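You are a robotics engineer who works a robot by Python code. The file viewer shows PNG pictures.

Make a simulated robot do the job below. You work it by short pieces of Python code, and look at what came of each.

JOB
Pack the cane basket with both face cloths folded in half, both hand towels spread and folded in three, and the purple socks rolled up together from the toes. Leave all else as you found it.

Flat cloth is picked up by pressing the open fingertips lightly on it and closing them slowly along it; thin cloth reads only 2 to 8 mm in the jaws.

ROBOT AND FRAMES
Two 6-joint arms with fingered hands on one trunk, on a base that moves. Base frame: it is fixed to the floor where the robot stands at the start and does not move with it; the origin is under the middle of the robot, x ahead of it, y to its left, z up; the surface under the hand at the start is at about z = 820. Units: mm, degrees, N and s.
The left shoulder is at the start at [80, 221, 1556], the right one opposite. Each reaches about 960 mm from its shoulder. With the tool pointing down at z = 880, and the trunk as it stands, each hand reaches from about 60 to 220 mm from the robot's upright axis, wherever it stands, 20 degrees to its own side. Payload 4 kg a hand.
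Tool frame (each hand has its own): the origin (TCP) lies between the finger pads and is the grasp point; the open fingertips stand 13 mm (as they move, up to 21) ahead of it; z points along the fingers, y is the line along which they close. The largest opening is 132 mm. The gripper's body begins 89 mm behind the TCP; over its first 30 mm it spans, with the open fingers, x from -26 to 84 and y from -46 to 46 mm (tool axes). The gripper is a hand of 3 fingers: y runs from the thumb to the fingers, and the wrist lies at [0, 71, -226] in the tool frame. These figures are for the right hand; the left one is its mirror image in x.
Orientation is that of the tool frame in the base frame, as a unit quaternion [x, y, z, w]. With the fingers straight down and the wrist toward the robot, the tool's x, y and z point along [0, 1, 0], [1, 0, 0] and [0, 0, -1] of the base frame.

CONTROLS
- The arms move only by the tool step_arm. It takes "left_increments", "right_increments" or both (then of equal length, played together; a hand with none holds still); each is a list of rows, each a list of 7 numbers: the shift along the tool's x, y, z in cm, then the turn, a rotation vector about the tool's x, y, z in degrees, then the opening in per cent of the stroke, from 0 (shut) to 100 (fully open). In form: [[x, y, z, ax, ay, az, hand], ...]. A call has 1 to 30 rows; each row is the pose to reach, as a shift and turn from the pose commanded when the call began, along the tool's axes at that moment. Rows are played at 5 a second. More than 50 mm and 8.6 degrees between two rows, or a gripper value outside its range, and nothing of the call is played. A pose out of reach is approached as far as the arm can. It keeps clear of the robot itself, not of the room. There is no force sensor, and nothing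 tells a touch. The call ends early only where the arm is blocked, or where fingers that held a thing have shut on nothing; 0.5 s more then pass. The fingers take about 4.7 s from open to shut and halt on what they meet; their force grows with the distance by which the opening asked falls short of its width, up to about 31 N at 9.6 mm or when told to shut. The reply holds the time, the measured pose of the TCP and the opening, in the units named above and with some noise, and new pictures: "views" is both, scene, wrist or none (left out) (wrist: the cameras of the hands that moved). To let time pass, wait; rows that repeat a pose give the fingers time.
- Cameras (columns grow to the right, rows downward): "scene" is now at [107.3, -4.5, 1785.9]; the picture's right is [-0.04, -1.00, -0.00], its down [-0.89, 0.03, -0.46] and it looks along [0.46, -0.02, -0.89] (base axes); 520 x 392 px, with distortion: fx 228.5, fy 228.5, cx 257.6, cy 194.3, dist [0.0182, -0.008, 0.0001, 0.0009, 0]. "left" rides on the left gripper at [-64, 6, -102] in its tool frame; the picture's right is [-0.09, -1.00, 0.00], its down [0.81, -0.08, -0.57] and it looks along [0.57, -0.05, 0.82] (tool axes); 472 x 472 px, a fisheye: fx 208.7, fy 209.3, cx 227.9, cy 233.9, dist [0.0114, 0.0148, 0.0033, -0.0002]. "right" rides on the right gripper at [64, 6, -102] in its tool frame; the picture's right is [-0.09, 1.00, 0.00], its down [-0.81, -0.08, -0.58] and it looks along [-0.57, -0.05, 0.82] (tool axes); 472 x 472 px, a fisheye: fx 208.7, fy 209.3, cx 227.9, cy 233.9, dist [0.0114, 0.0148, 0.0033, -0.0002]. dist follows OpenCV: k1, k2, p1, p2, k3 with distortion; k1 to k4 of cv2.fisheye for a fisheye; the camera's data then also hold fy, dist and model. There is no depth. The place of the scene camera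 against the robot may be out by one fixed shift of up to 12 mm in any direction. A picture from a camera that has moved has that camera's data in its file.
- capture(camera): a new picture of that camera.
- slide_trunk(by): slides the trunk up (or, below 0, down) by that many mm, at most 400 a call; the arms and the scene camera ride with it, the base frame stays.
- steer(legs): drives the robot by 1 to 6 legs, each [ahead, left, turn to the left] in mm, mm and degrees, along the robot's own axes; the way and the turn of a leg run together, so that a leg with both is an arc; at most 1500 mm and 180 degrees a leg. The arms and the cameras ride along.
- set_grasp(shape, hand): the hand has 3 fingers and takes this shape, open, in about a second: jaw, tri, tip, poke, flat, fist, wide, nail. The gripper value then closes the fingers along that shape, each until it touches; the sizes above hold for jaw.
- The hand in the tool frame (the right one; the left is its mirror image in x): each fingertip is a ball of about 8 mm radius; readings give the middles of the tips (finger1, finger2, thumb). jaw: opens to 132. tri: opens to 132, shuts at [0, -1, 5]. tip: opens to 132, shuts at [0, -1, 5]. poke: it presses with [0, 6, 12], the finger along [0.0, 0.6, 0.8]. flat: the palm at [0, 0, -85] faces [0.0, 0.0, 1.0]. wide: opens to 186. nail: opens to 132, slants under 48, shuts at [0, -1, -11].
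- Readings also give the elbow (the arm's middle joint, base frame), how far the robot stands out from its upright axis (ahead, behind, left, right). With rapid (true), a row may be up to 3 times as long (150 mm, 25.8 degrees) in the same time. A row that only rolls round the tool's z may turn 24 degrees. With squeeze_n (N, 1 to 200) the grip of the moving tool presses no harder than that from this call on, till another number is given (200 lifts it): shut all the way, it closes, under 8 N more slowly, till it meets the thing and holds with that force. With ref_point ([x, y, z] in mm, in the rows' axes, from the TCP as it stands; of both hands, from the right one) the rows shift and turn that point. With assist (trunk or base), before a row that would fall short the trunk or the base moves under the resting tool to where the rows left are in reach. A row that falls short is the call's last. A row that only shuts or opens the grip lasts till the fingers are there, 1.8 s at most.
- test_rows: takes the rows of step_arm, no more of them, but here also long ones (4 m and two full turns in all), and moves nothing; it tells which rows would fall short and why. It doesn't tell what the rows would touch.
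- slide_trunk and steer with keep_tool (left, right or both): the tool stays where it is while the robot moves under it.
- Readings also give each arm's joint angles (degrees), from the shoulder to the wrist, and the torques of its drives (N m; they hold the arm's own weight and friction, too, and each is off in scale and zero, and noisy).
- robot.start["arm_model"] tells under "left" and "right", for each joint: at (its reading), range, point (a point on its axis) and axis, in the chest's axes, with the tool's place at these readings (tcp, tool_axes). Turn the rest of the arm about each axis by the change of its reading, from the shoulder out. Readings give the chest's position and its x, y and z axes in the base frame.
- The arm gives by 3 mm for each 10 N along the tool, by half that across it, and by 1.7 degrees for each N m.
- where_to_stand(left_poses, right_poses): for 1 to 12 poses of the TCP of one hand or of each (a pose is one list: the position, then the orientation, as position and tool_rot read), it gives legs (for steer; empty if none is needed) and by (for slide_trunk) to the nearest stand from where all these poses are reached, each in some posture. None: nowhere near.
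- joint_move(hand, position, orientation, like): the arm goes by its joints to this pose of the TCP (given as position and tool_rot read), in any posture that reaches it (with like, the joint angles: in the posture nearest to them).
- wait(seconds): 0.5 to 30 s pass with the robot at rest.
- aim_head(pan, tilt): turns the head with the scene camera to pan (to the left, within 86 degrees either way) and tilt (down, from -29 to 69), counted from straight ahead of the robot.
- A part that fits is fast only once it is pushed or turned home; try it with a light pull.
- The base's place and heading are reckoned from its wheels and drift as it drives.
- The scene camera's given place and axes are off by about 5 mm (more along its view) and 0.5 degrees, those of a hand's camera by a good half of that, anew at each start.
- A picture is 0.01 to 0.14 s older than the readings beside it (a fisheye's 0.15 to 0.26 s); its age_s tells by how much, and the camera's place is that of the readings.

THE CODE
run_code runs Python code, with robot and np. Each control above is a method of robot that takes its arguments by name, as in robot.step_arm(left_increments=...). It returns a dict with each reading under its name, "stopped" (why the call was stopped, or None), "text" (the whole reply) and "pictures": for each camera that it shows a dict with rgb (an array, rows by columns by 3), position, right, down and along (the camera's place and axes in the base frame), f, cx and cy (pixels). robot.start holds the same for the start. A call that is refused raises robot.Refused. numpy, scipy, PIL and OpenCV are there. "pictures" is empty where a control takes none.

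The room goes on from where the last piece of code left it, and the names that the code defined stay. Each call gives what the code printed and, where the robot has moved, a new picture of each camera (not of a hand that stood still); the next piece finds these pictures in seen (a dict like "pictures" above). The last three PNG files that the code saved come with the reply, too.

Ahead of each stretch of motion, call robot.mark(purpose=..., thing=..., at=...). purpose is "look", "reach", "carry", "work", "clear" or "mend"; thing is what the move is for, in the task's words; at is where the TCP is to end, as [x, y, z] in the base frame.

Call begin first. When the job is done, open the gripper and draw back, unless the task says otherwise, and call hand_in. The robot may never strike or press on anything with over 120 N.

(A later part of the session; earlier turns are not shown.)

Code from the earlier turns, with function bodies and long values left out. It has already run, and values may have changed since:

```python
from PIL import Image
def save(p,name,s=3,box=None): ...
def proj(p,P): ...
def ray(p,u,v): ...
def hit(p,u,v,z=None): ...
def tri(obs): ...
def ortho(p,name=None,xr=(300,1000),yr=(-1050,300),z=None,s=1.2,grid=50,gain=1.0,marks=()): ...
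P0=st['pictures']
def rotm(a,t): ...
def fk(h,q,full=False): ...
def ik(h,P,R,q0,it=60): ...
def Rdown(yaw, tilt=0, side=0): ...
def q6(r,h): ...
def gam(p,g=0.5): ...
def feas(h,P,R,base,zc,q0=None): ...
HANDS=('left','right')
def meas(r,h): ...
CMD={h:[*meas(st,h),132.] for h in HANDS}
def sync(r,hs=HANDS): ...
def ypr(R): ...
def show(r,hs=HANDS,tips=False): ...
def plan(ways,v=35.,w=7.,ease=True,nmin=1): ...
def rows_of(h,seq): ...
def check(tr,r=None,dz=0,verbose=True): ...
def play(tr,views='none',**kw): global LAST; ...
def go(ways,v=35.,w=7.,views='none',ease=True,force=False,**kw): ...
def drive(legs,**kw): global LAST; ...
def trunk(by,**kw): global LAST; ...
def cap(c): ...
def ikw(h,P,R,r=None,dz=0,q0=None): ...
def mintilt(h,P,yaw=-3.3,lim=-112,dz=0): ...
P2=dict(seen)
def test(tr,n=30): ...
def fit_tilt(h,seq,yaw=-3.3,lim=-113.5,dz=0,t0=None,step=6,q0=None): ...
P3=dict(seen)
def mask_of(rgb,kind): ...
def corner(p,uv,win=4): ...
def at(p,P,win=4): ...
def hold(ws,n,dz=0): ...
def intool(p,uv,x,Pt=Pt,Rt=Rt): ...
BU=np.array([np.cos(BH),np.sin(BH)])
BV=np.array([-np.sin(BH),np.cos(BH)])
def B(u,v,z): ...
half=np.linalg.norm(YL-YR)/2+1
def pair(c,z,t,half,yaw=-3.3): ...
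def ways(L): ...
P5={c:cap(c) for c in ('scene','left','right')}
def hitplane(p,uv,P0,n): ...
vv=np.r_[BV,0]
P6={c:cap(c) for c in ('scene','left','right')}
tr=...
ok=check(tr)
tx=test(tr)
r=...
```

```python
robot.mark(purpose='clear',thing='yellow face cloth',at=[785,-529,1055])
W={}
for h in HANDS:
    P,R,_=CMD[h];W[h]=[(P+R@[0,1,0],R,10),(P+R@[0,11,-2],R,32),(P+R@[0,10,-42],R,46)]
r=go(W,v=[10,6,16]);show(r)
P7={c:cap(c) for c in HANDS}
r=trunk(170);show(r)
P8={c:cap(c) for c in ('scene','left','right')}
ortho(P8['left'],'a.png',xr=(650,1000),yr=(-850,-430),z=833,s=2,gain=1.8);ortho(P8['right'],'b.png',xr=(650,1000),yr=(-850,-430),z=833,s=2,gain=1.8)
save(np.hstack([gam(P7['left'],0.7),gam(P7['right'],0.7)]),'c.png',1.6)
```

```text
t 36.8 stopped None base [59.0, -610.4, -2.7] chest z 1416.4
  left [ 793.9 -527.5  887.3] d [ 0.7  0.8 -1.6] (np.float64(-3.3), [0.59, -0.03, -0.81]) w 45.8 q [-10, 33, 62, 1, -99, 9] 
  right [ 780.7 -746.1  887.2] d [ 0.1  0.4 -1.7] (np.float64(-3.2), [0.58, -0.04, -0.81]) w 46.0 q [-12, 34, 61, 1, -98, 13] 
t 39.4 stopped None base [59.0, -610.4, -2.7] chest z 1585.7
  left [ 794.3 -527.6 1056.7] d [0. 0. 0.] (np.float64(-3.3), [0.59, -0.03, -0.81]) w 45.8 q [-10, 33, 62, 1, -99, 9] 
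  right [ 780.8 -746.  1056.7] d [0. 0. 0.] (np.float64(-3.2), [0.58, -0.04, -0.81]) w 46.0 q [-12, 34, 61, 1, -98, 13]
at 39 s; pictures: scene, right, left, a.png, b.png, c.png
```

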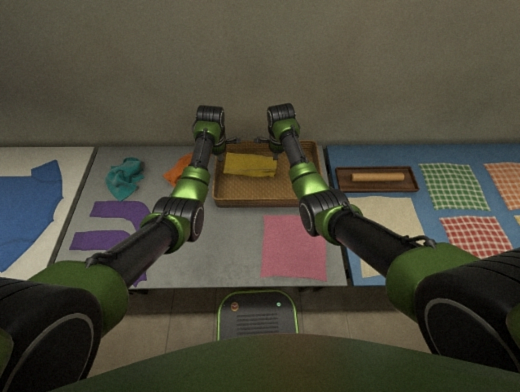

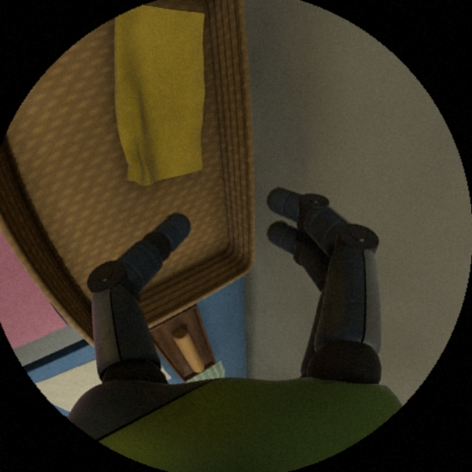

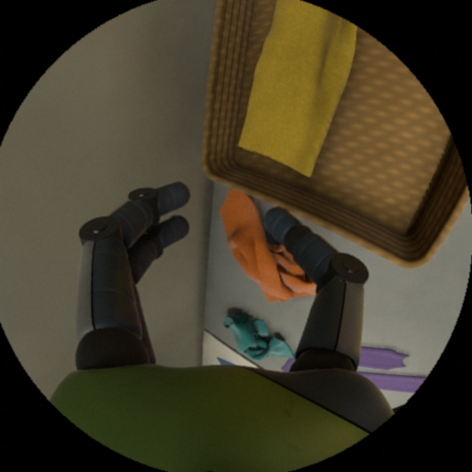

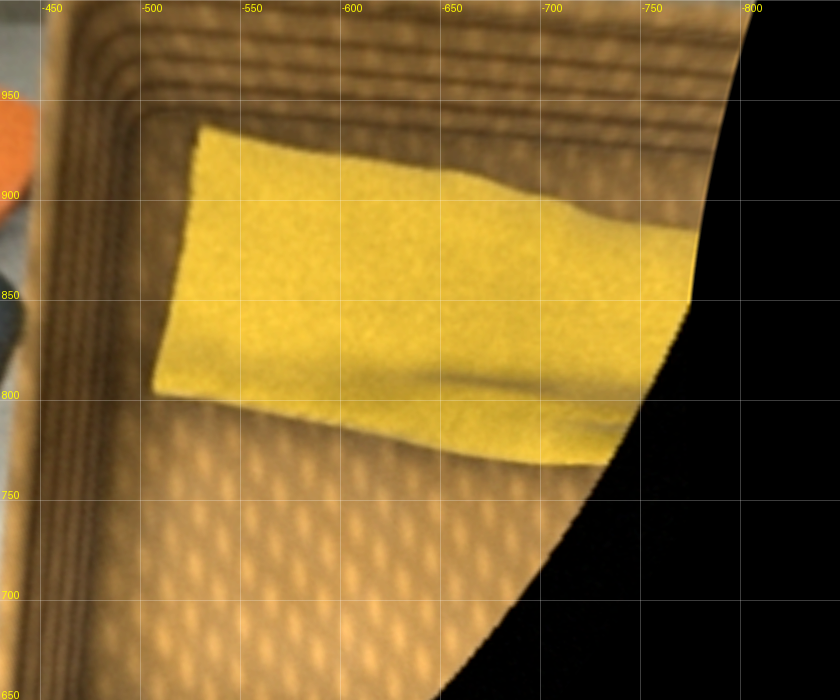

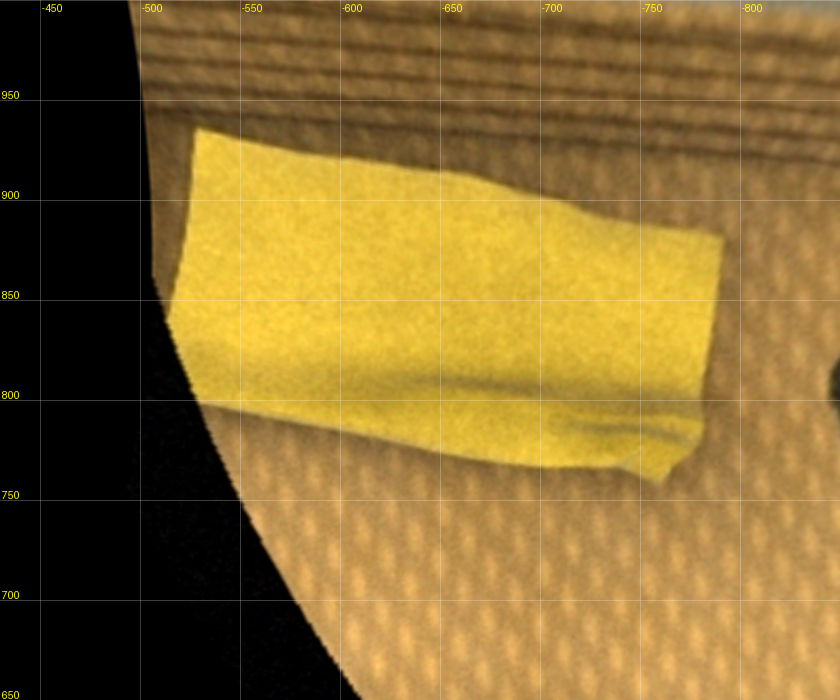

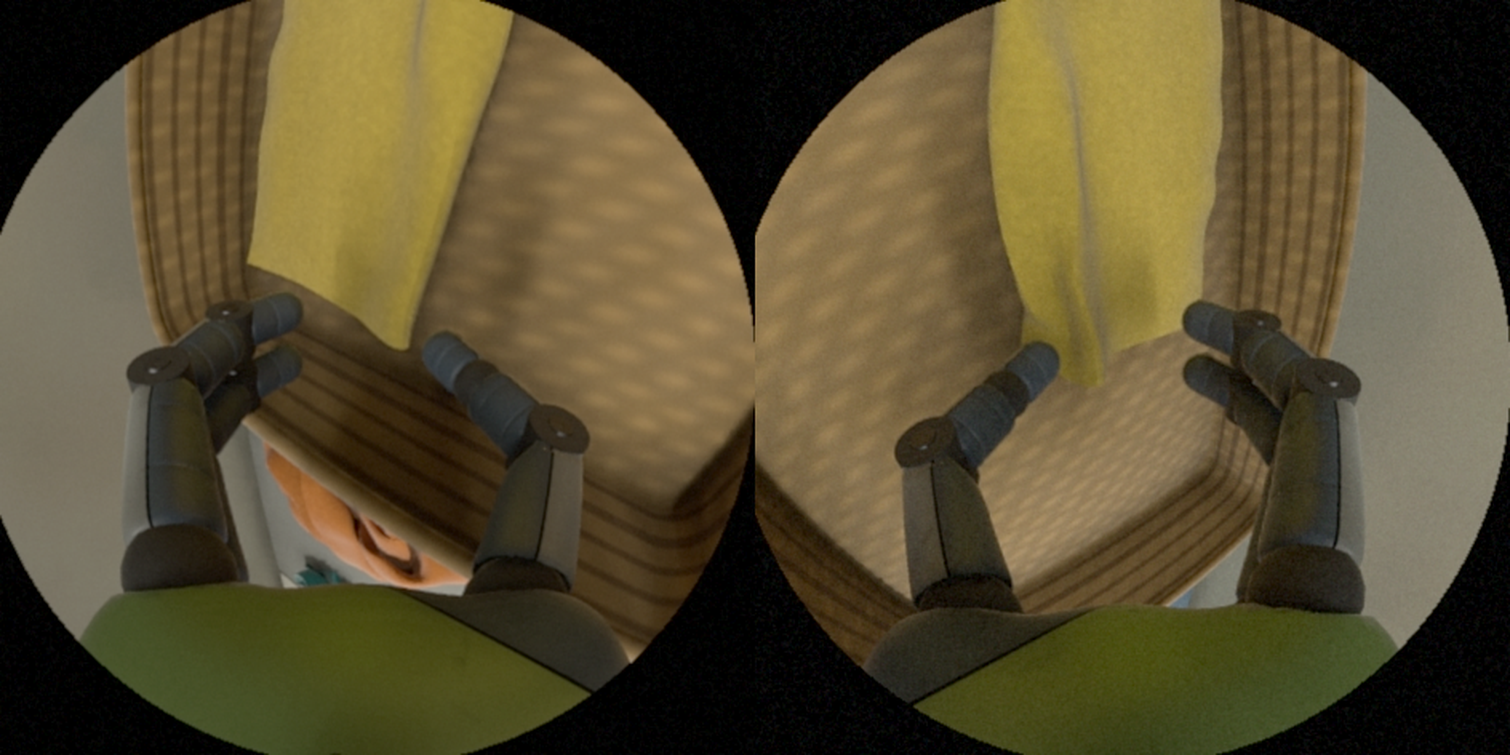

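```python
ZC=824.
for nm,p,G in [('FL',P2['left'],[562,-684]),('NL',P2['left'],[289,-641]),('FR',P2['right'],[522,-955]),('NR',P2['right'],[250,-912])]:
    print(nm,hit(p,*at(p,[*G,821],3),z=ZC).round(1))
KL=np.array([425,-696.]);KR=np.array([392,-910.]);ky=-8.5
print([ikw(h,[*P,834.5],Rdown(ky)) for h,P in (('left',KL),('right',KR))])
c1=(KL+KR)/2;half=np.linalg.norm(KL-KR)/2
L=[pair([640,-700],1010,34,half,-5),pair([470,-785],935,22,half,-7.5),pair(c1,862,6,half,ky)]
tr=plan({h:[(*l[h],38) for l in L] for h in HANDS},v=[40,40,25])
ok=check(tr);tx=test(tr);print(tx)
if ok and 'every row' in tx:
    robot.mark(purpose='reach',thing='pink face cloth',at=[*KL,835])
    r=play(tr);show(r,tips=True)
    P9={c:cap(c) for c in HANDS}
    ortho(P9['left'],'a.png',xr=(220,620),yr=(-1000,-600),s=2,z=ZC,marks=[KL,KR],gain=1.3);ortho(P9['right'],'b.png',xr=(220,620),yr=(-1000,-600),s=2,z=ZC,marks=[KL,KR],gain=1.3)
```

```text
FL [ 563.4 -685.3  824. ]
NL [ 295.6 -642.   824. ]
FR [ 520.9 -955.4  824. ]
NR [ 251.6 -912.1  824. ]
[(array([-39.14273668,  23.16486416,  38.43671357,  20.87612051,
       -96.18493098,  29.27359356]), np.float64(0.007769343078517523)), (array([  11.26147511,   -0.301099  ,   70.62474803,   -3.79642752,
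       -110.16303354,   -5.65722403]), np.float64(0.0012614119858473678))]
left rows 15 maxerr 0 at 0 qmin [-41, 7, 58, 1, -105, 10] qmax [-11, 31, 85, 19, -99, 36] maxdq 6.0
right rows 15 maxerr 0 at 14 qmin [-12, -10, 64, -4, -111, -6] qmax [12, 31, 100, 1, -99, 13] maxdq 8.0
every row is in reach
left fingertips at the last pose, as now bent (base frame): [[454.0, -713.0, 861.0], [457.0, -689.0, 861.0], [393.0, -691.0, 855.0]]
right fingertips at the last pose, as now bent (base frame): [[426.0, -902.0, 859.0], [422.0, -926.0, 860.0], [361.0, -905.0, 854.0]]
t 44.0 stopped None base [59.0, -610.4, -2.7] chest z 1585.7
  left [ 424.8 -696.5  862.5] d [ 0.3 -0.6  0.5] (np.float64(-8.4), [0.11, -0.02, -0.99]) w 38.0 q [-41, 14, 59, 19, -101, 34] [[-11.6, 26.5, 5.8], [11.6, 26.6, 4.9], [-0.7, -28.2, 3.9]]
  right [ 392.5 -910.2  861. ] d [ 0.  -0.1 -1. ] (np.float64(-8.4), [0.11, -0.01, -0.99]) w 39.5 q [12, -6, 83, -4, -110, -6] [[12.0, 27.2, 5.1], [-12.4, 26.6, 4.9], [0.0, -28.1, 3.4]]
at 44 s; pictures: scene, right, left, a.png, b.png
```

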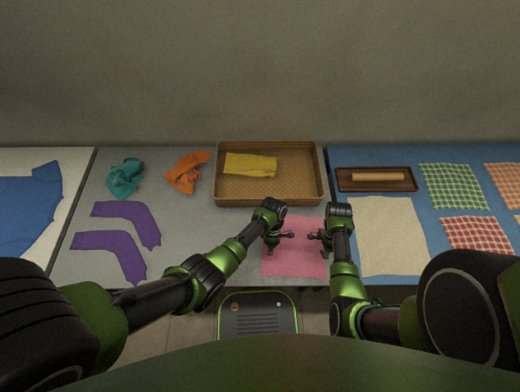

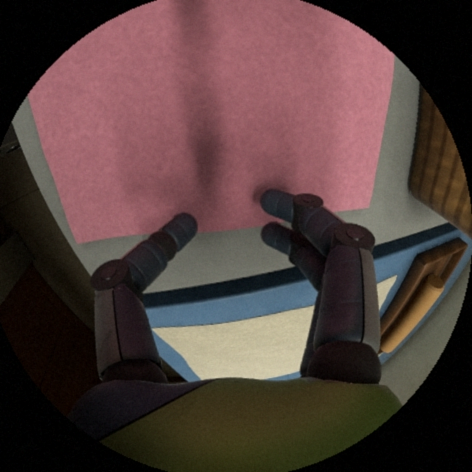

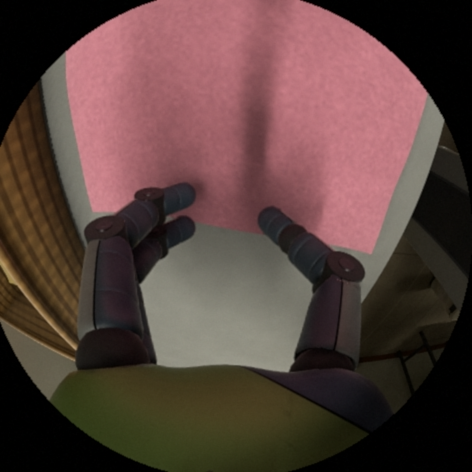

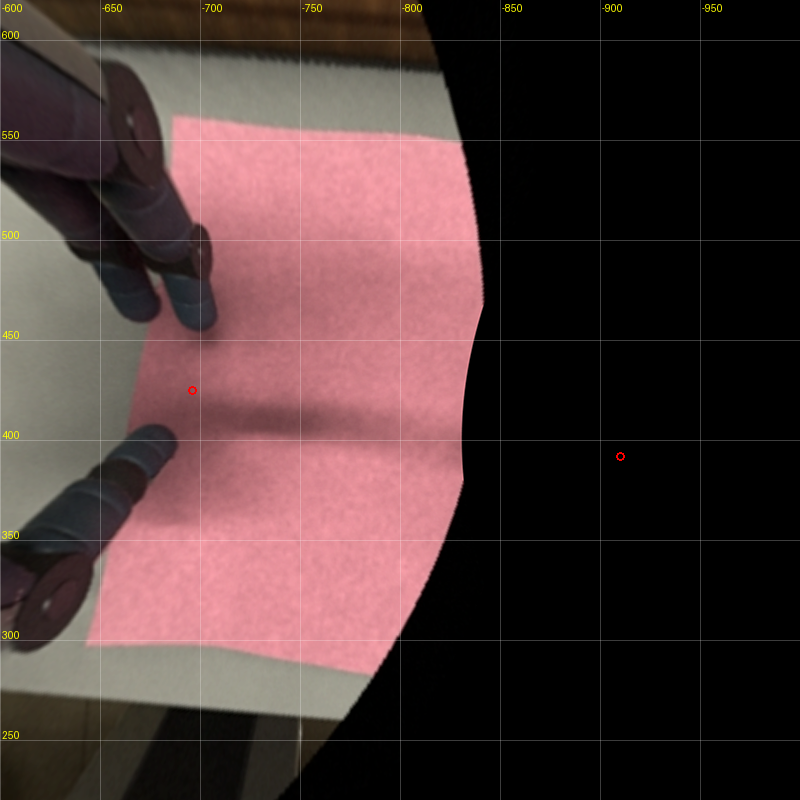

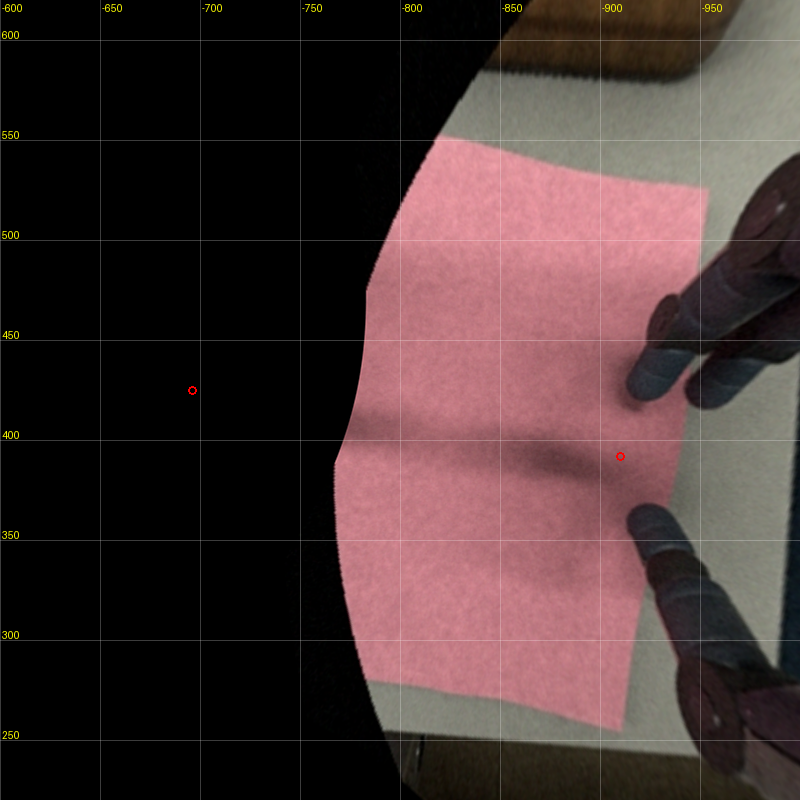

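```python
KL=np.array([424,-693.]);KR=np.array([391.5,-913.])
r=go({'left':[([*KL,842],Rdown(ky)),([*KL,834.8],Rdown(ky))],'right':[([*KR,842],Rdown(ky)),([*KR,834.8],Rdown(ky))]},v=[12,4]);show(r)
r=play(hold({'left':0,'right':0},9));show(r,tips=True)
P10={c:cap(c) for c in HANDS}
ortho(P10['left'],'a.png',xr=(220,620),yr=(-1000,-600),s=2,z=ZC,marks=[KL,KR],gain=1.3);ortho(P10['right'],'b.png',xr=(220,620),yr=(-1000,-600),s=2,z=ZC,marks=[KL,KR],gain=1.3)
```

```text
t 45.7 stopped None base [59.0, -610.4, -2.7] chest z 1585.9
  left [ 424.8 -694.3  836.9] d [ 0.8 -1.3  2.1] (np.float64(-8.5), [0.01, -0.0, -1.0]) w 39.5 q [-39, 21, 42, 21, -98, 30] 
  right [ 392.9 -912.5  837. ] d [1.4 0.5 2.2] (np.float64(-8.4), [0.01, 0.0, -1.0]) w 36.8 q [12, -1, 72, -4, -110, -6] 
t 48.8 stopped None base [59.0, -610.4, -2.7] chest z 1585.7
  left [ 424.4 -693.9  835.3] d [ 0.4 -0.9  0.5] (np.float64(-8.5), [0.0, -0.0, -1.0]) w 12.0 q [-39, 22, 42, 21, -97, 30] [[-12.0, 10.3, 3.5], [11.8, 8.0, 2.7], [1.0, -8.3, 0.8]]
  right [ 392.2 -912.3  835. ] d [0.7 0.7 0.2] (np.float64(-8.4), [0.0, 0.01, -1.0]) w 12.7 q [12, -1, 71, -4, -110, -6] [[11.3, 8.9, 2.3], [-12.2, 9.4, 3.1], [-0.5, -8.9, 1.1]]
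at 49 s; pictures: scene, right, left, a.png, b.png
```

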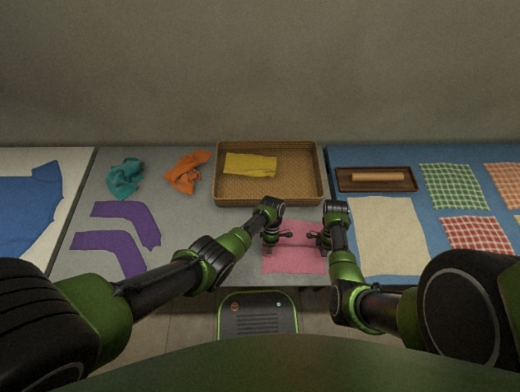

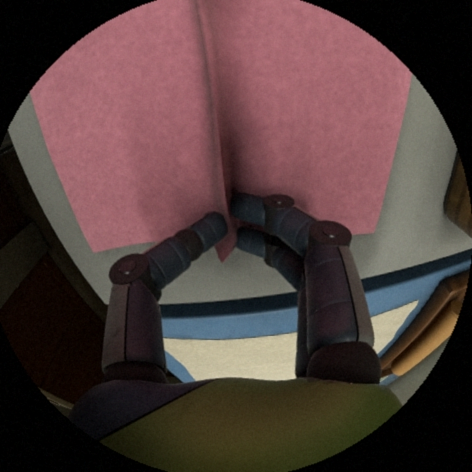

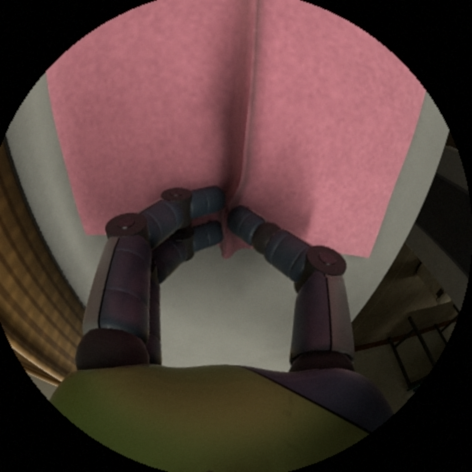

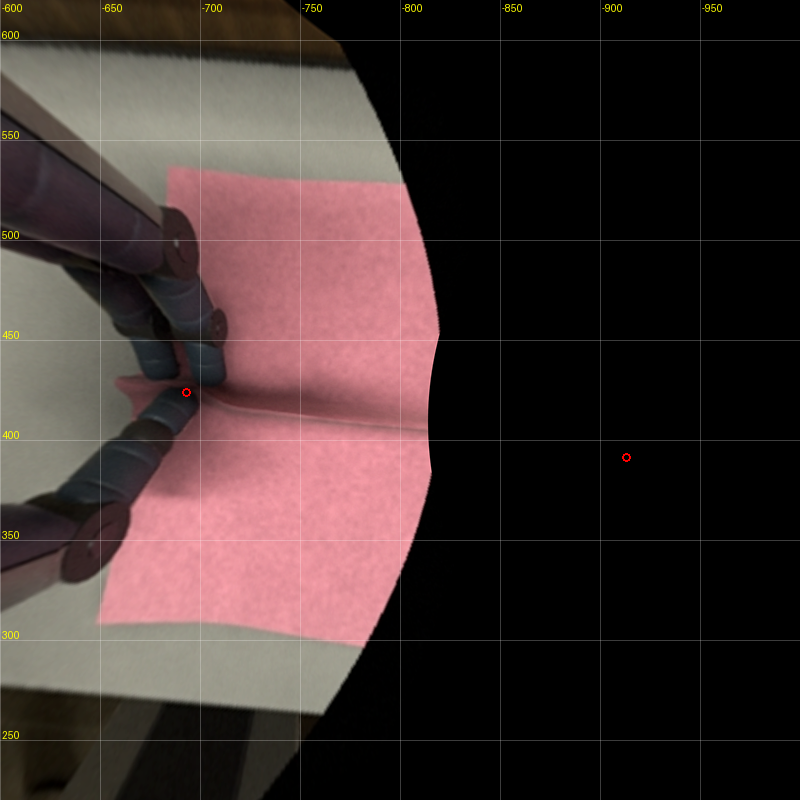

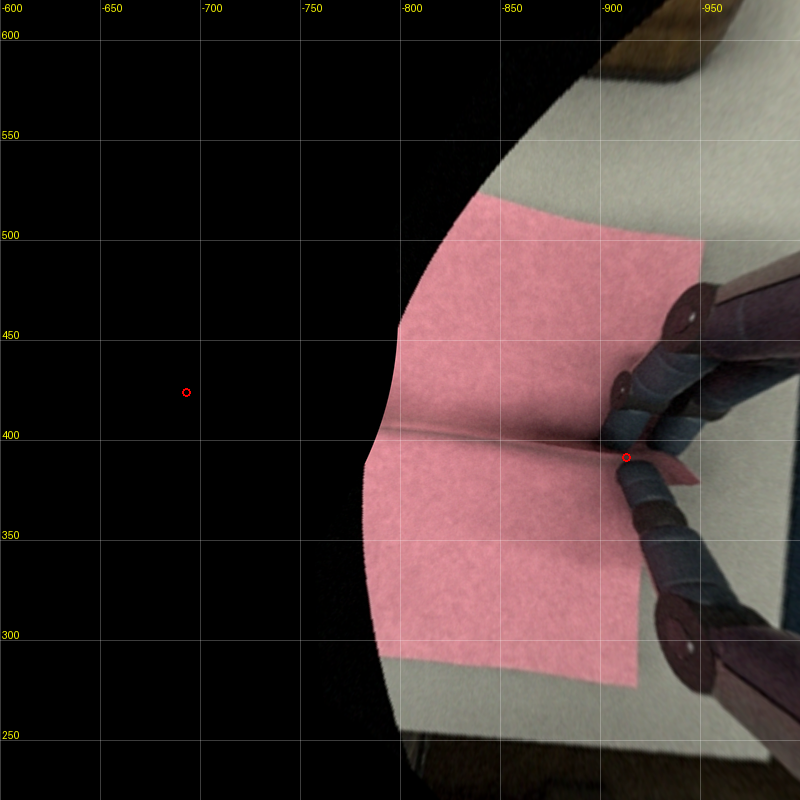

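```python
c1=(KL+KR)/2;half=np.linalg.norm(KL-KR)/2+2.5
tr=plan(ways([pair(c1,870,8,half,ky),pair(c1+[5,0],975,28,half,ky),pair([550,-765],1070,44,half,-7),pair([760,-675],1125,50,half,-5),pair(B(135,78,0)[:2],1140,50,half,-4)]),v=[14,22,32,35,30])
ok=check(tr);tx=test(tr);print(tx)
if ok and 'every row' in tx:
    robot.mark(purpose='carry',thing='pink face cloth',at=B(20,190,860).tolist())
    r=play(tr);show(r)
    PA={c:cap(c) for c in HANDS}
    r=trunk(-170);show(r)
    save(gam(cap('scene'),0.7),'a.png',6,(170,80,350,200))
    save(np.hstack([gam(PA['left'],0.7),gam(PA['right'],0.7)]),'c.png',1.4)
```

```text
left rows 27 maxerr 0 at 0 qmin [-48, -2, 30, -2, -106, 8] qmax [-9, 55, 105, 20, -76, 44] maxdq 11.0
right rows 27 maxerr 0 at 0 qmin [-10, -23, 33, -4, -110, -9] qmax [15, 54, 121, 0, -77, 11] maxdq 11.0
every row is in reach
left fingertips at the last pose, as now bent (base frame): [[935.0, -552.0, 1147.0], [935.0, -528.0, 1145.0], [923.0, -539.0, 1134.0]]
right fingertips at the last pose, as now bent (base frame): [[920.0, -756.0, 1146.0], [919.0, -780.0, 1146.0], [906.0, -767.0, 1134.0]]
t 54.9 stopped None base [59.0, -610.4, -2.7] chest z 1585.7
  left [ 928.9 -541.  1140.1] d [ 1.2 -1.5  0.1] (np.float64(-3.9), [0.76, -0.06, -0.64]) w 12.1 q [-9, 52, 37, -1, -79, 8] 
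  right [ 913.  -765.  1140.6] d [1.2 1.3 0.6] (np.float64(-4.6), [0.76, -0.05, -0.64]) w 11.7 q [-10, 51, 39, -2, -80, 12] 
t 57.9 stopped None base [59.0, -610.4, -2.7] chest z 1415.0
  left [ 929.  -540.8  970.2] d [0. 0. 0.] (np.float64(-3.9), [0.76, -0.06, -0.64]) w 12.1 q [-9, 53, 36, -1, -79, 8] 
  right [ 912.8 -765.   971.3] d [0. 0. 0.] (np.float64(-4.7), [0.77, -0.05, -0.64]) w 11.7 q [-10, 51, 39, -2, -80, 11]
at 58 s; pictures: scene, right, left, a.png, c.png
```

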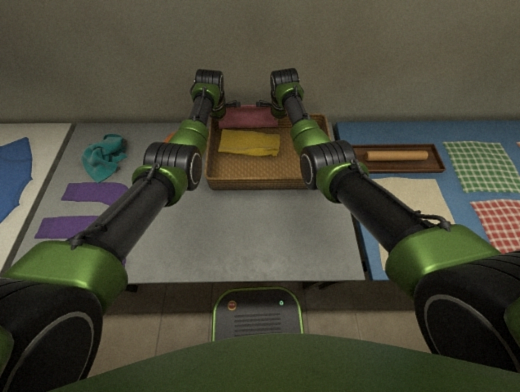

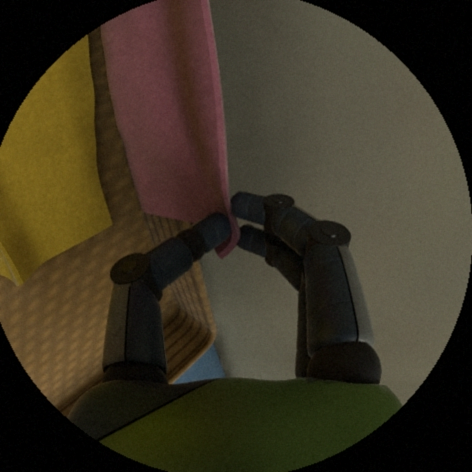

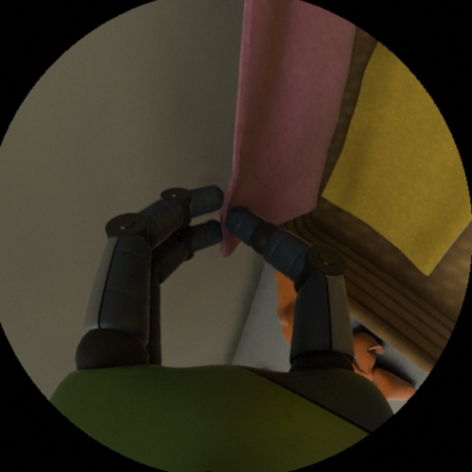

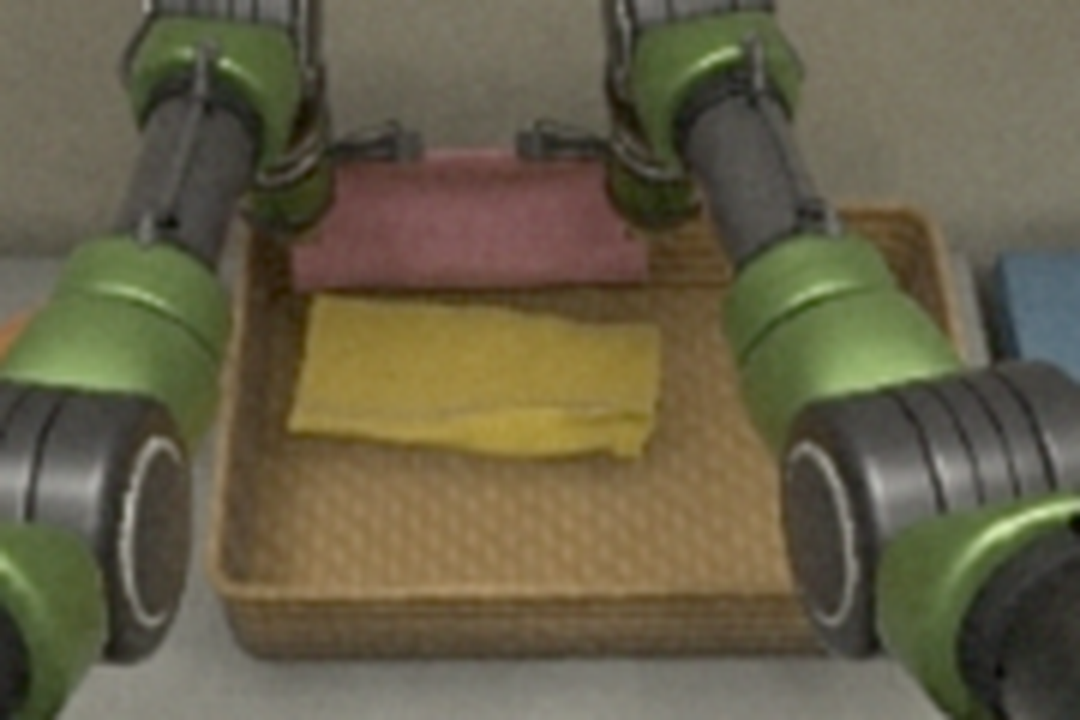

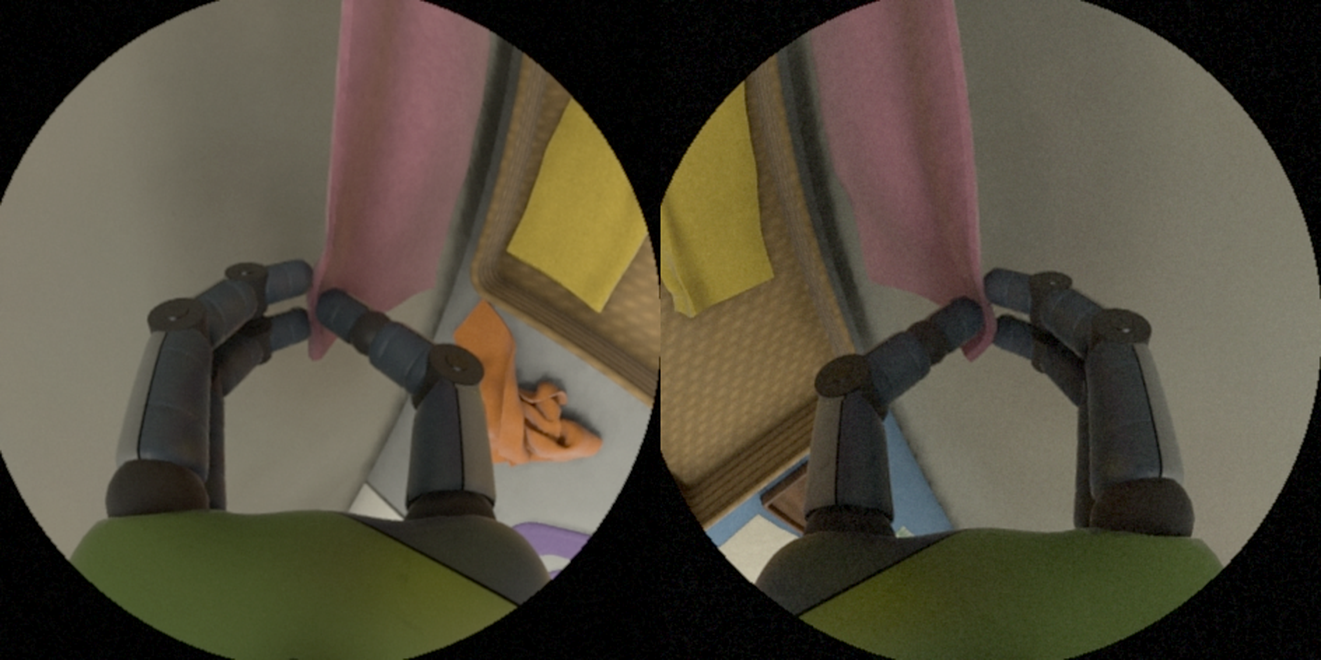

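```python
half=np.linalg.norm(KL-KR)/2+1
tr=plan(ways([pair(B(105,78,0)[:2],952,48,half,-4.5),pair(B(58,78,0)[:2],908,43,half,-5),pair(B(16,78,0)[:2],860,36,half,-5.5)]),v=[14,14,10])
ok=check(tr);tx=test(tr);print(tx)
if ok and 'every row' in tx:
    r=play(tr);show(r)
    save(gam(cap('scene'),0.7),'b.png',6,(170,80,350,200))
    save(np.hstack([gam(cap('left'),0.7),gam(cap('right'),0.7)]),'c.png',1.6)
```

```text
left rows 16 maxerr 0 at 3 qmin [-10, 38, 35, -1, -90, 7] qmax [-9, 53, 50, 0, -78, 8] maxdq 4.0
right rows 16 maxerr 0 at 3 qmin [-11, 37, 38, -2, -91, 11] qmax [-10, 51, 53, 1, -80, 14] maxdq 3.0
every row is in reach
left fingertips at the last pose, as now bent (base frame): [[820.0, -545.0, 863.0], [820.0, -521.0, 863.0], [804.0, -532.0, 856.0]]
right fingertips at the last pose, as now bent (base frame): [[798.0, -749.0, 863.0], [798.0, -773.0, 863.0], [782.0, -759.0, 855.0]]
t 62.4 stopped None base [59.0, -610.4, -2.7] chest z 1414.9
  left [ 811.  -533.1  860.3] d [-0.8  0.4  0.3] (np.float64(-5.3), [0.59, -0.06, -0.81]) w 12.2 q [-10, 37, 51, 0, -91, 7] 
  right [ 789.9 -757.4  860.3] d [-0.3 -0.5  0.3] (np.float64(-5.5), [0.59, -0.05, -0.81]) w 11.6 q [-11, 35, 53, 1, -92, 14]
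at 62 s; pictures: scene, right, left, b.png, c.png
```

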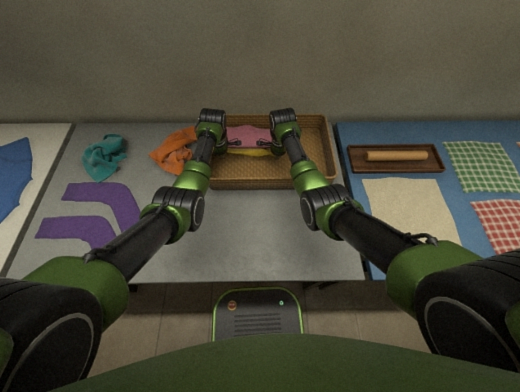

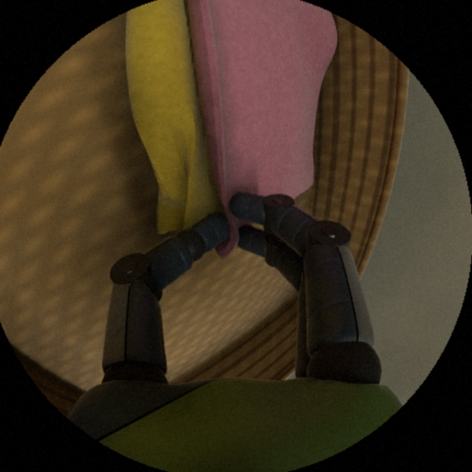

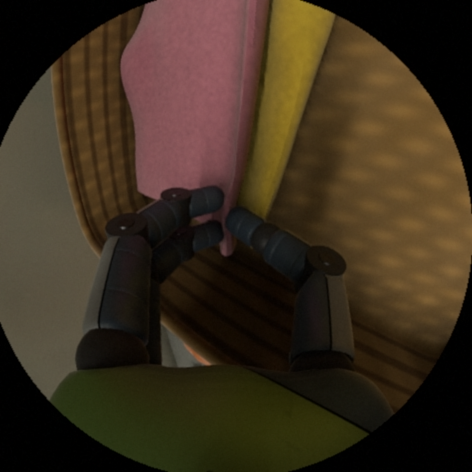

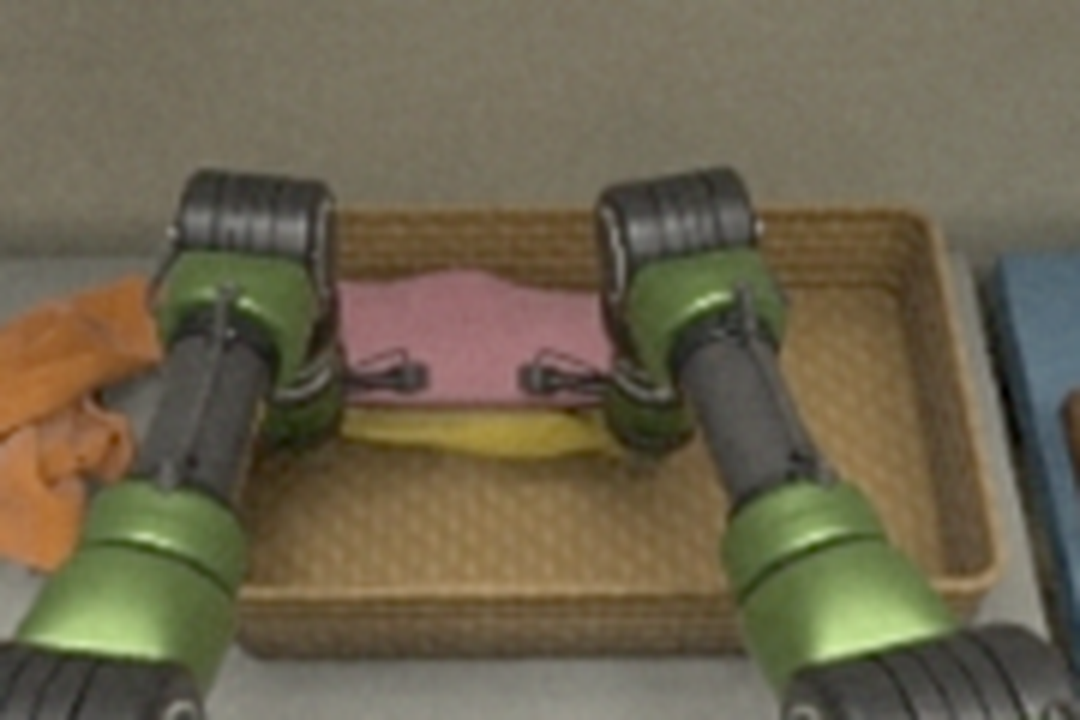

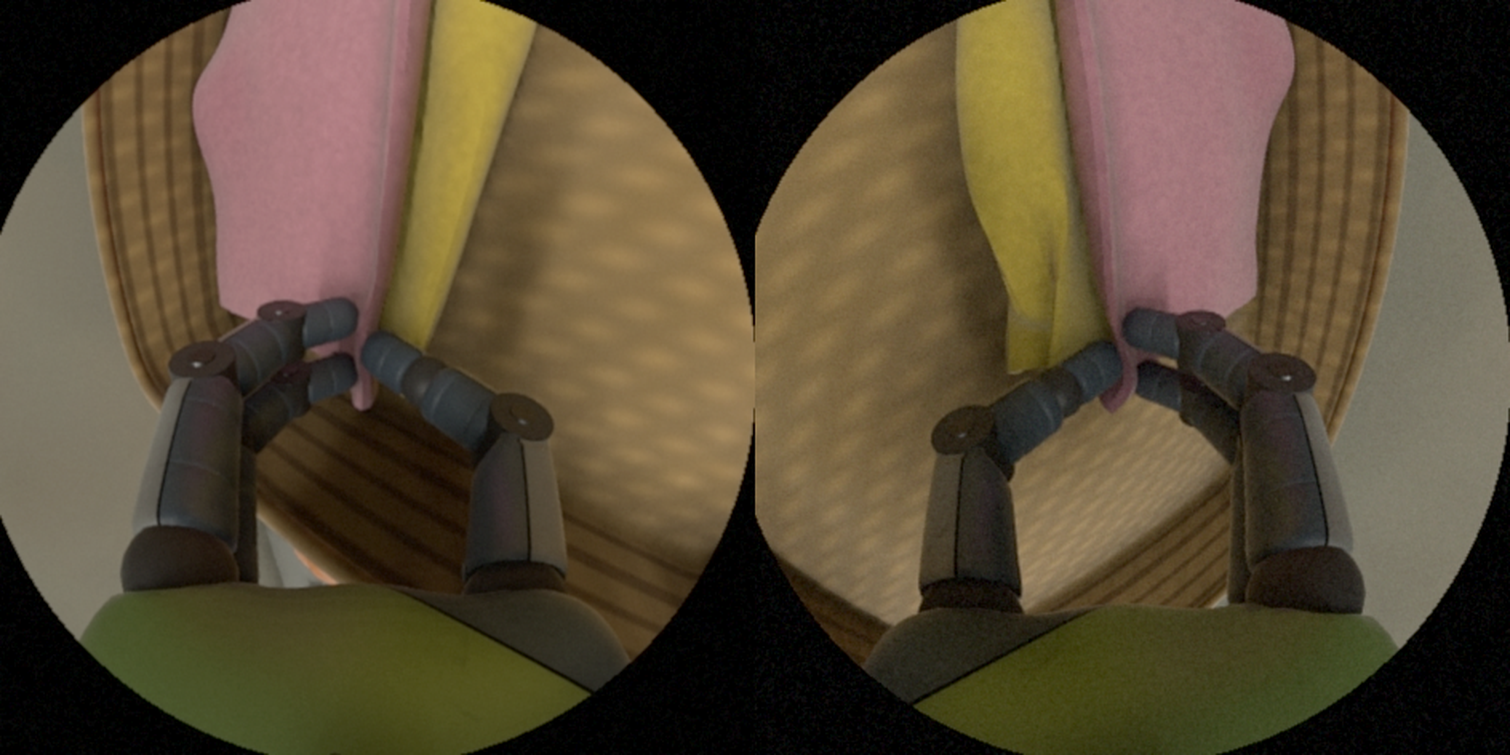

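```python
W={}
for h in HANDS:
    P,R,_=CMD[h];W[h]=[(P-np.r_[12*BU,0],R,0)]
r=go(W,v=6,ease=False)
robot.mark(purpose='clear',thing='pink face cloth',at=[750,-530,960])
W={}
for h in HANDS:
    P,R,_=CMD[h];W[h]=[(P+R@[0,1,0],R,12),(P+R@[0,10,-2],R,32),(P+R@[0,8,-42],R,40),(P+R@[0,25,-90],R@rotm([1,0,0],np.radians(-6)),40)]
r=go(W,v=[10,6,14,22]);show(r)
PB={c:cap(c) for c in ('scene','left','right')}
ortho(PB['left'],'a.png',xr=(650,1000),yr=(-850,-430),z=842,s=2,gain=1.5);ortho(PB['right'],'b.png',xr=(650,1000),yr=(-850,-430),z=842,s=2,gain=1.5)
save(gam(PB['scene'],0.7),'c.png',5,(20,90,340,290))
```

```text
t 67.5 stopped None base [59.0, -610.4, -2.7] chest z 1414.9
  left [ 766.1 -528.2  947.4] d [-1.2  1.4 -0.1] (np.float64(-5.2), [0.67, -0.06, -0.74]) w 39.3 q [-11, 25, 84, 0, -106, 8] 
  right [ 744.  -755.5  947.4] d [-1.7 -2.5 -0.1] (np.float64(-5.6), [0.66, -0.06, -0.75]) w 40.6 q [-13, 24, 85, 0, -107, 15]
at 67 s; pictures: scene, right, left, a.png, b.png, c.png
```

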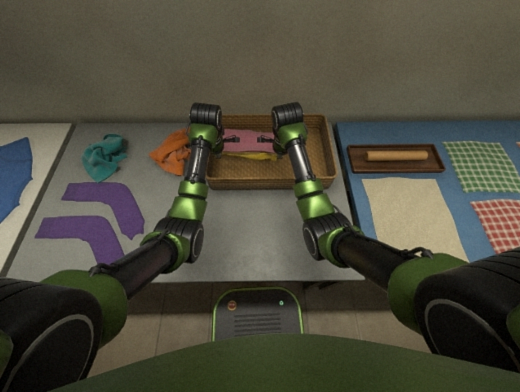

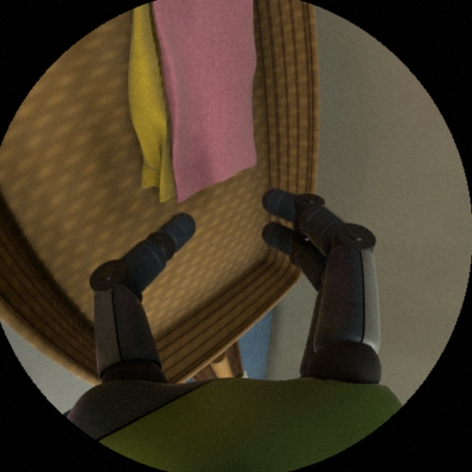

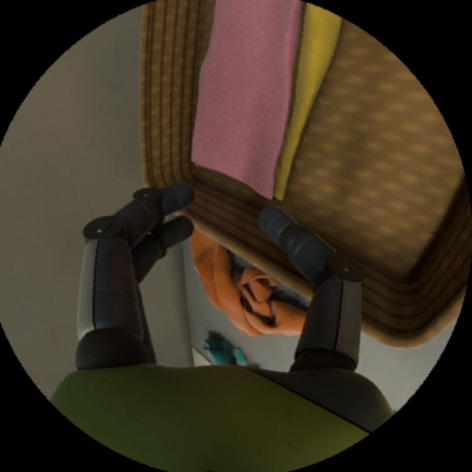

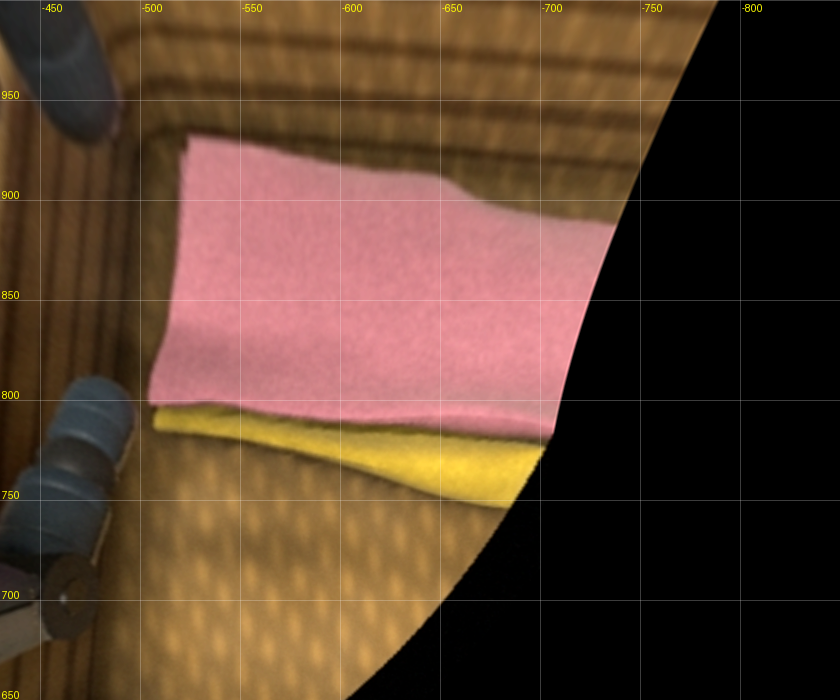

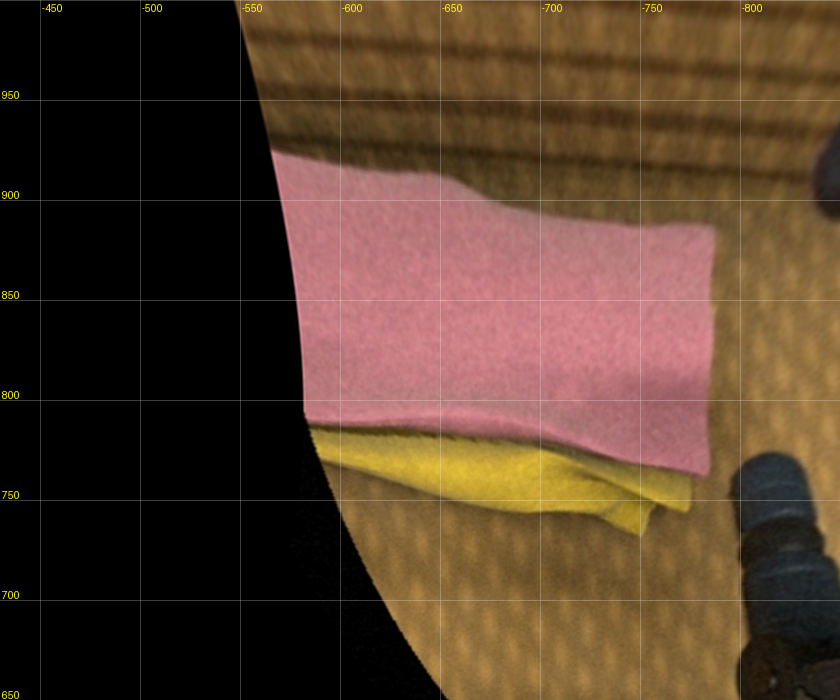

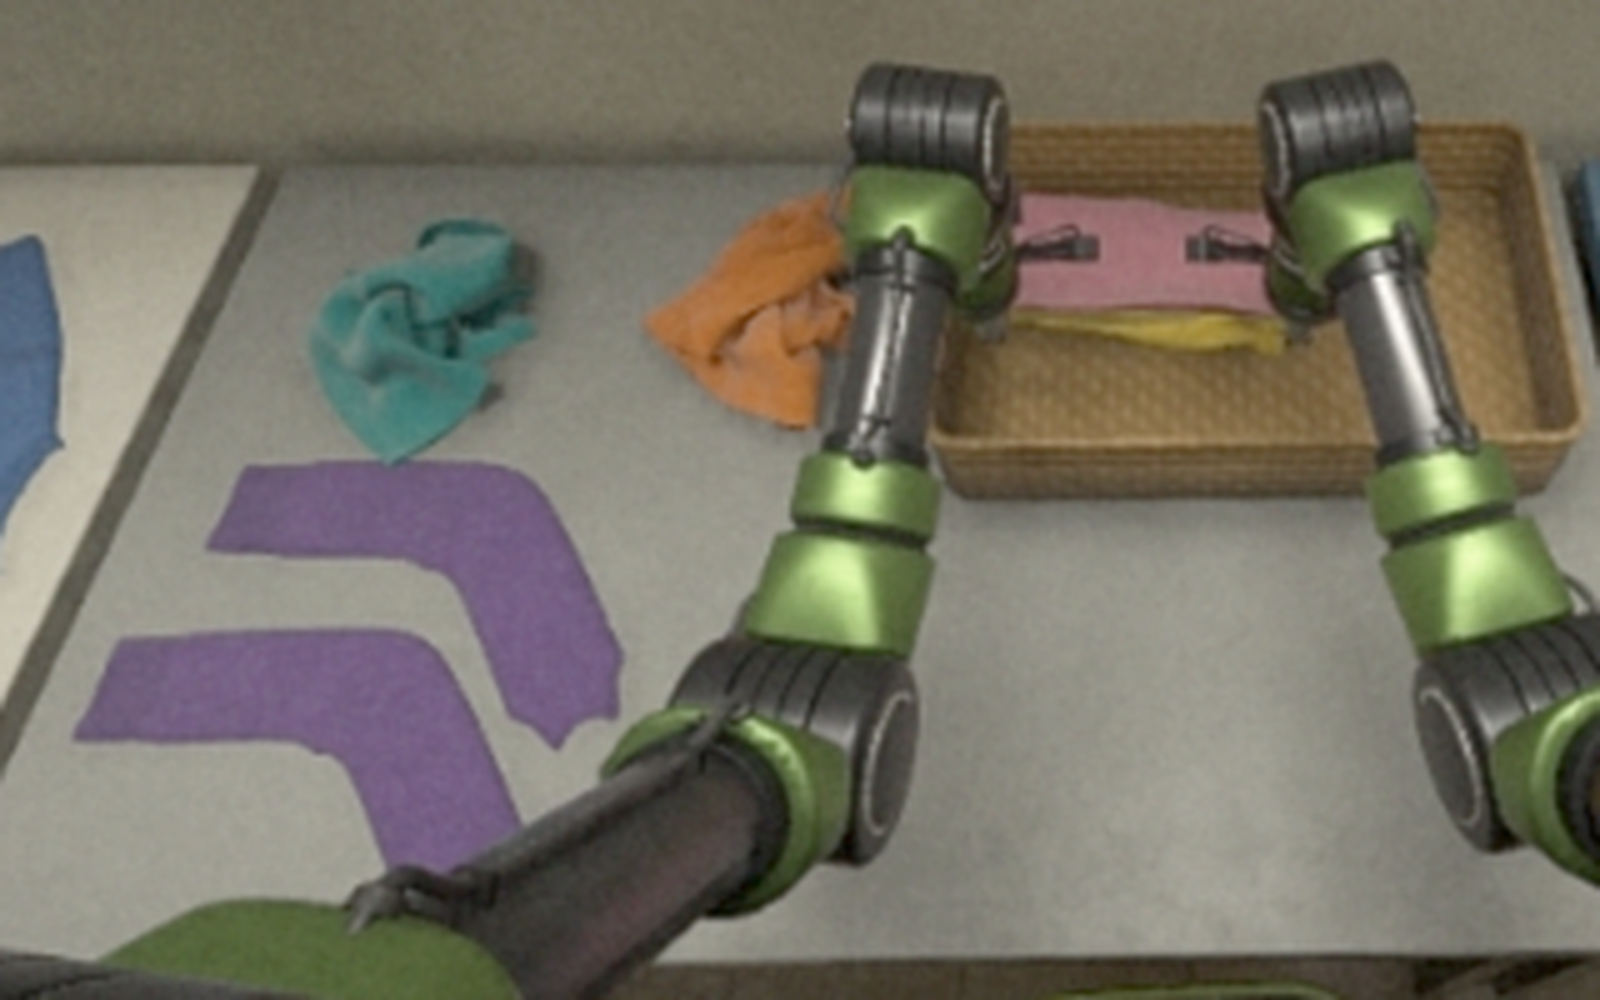

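```python
ims=[]
for p in (PB['scene'],P3['scene'],P0['right'],P8['left'],PA['left'],P3['left']):
    ims.append(ortho(p,None,xr=(670,1020),yr=(-490,-160),z=835,s=1.6,gain=1.5))
Image.fromarray(np.vstack([np.hstack(ims[:3]),np.hstack(ims[3:])])).save('a.png')
ims=[np.array(Image.fromarray(gam(p,0.8)).crop(b).resize((640,640),Image.LANCZOS)) for p,b in ((P0['right'],(322,55,472,225)),(PA['left'],(310,205,450,345)),(P8['left'],(205,175,345,315)),(PB['left'],(180,215,320,355)))]
Image.fromarray(np.vstack([np.hstack(ims[:2]),np.hstack(ims[2:])])).save('b.png')
```

```text
at 67 s; pictures: a.png, b.png
```

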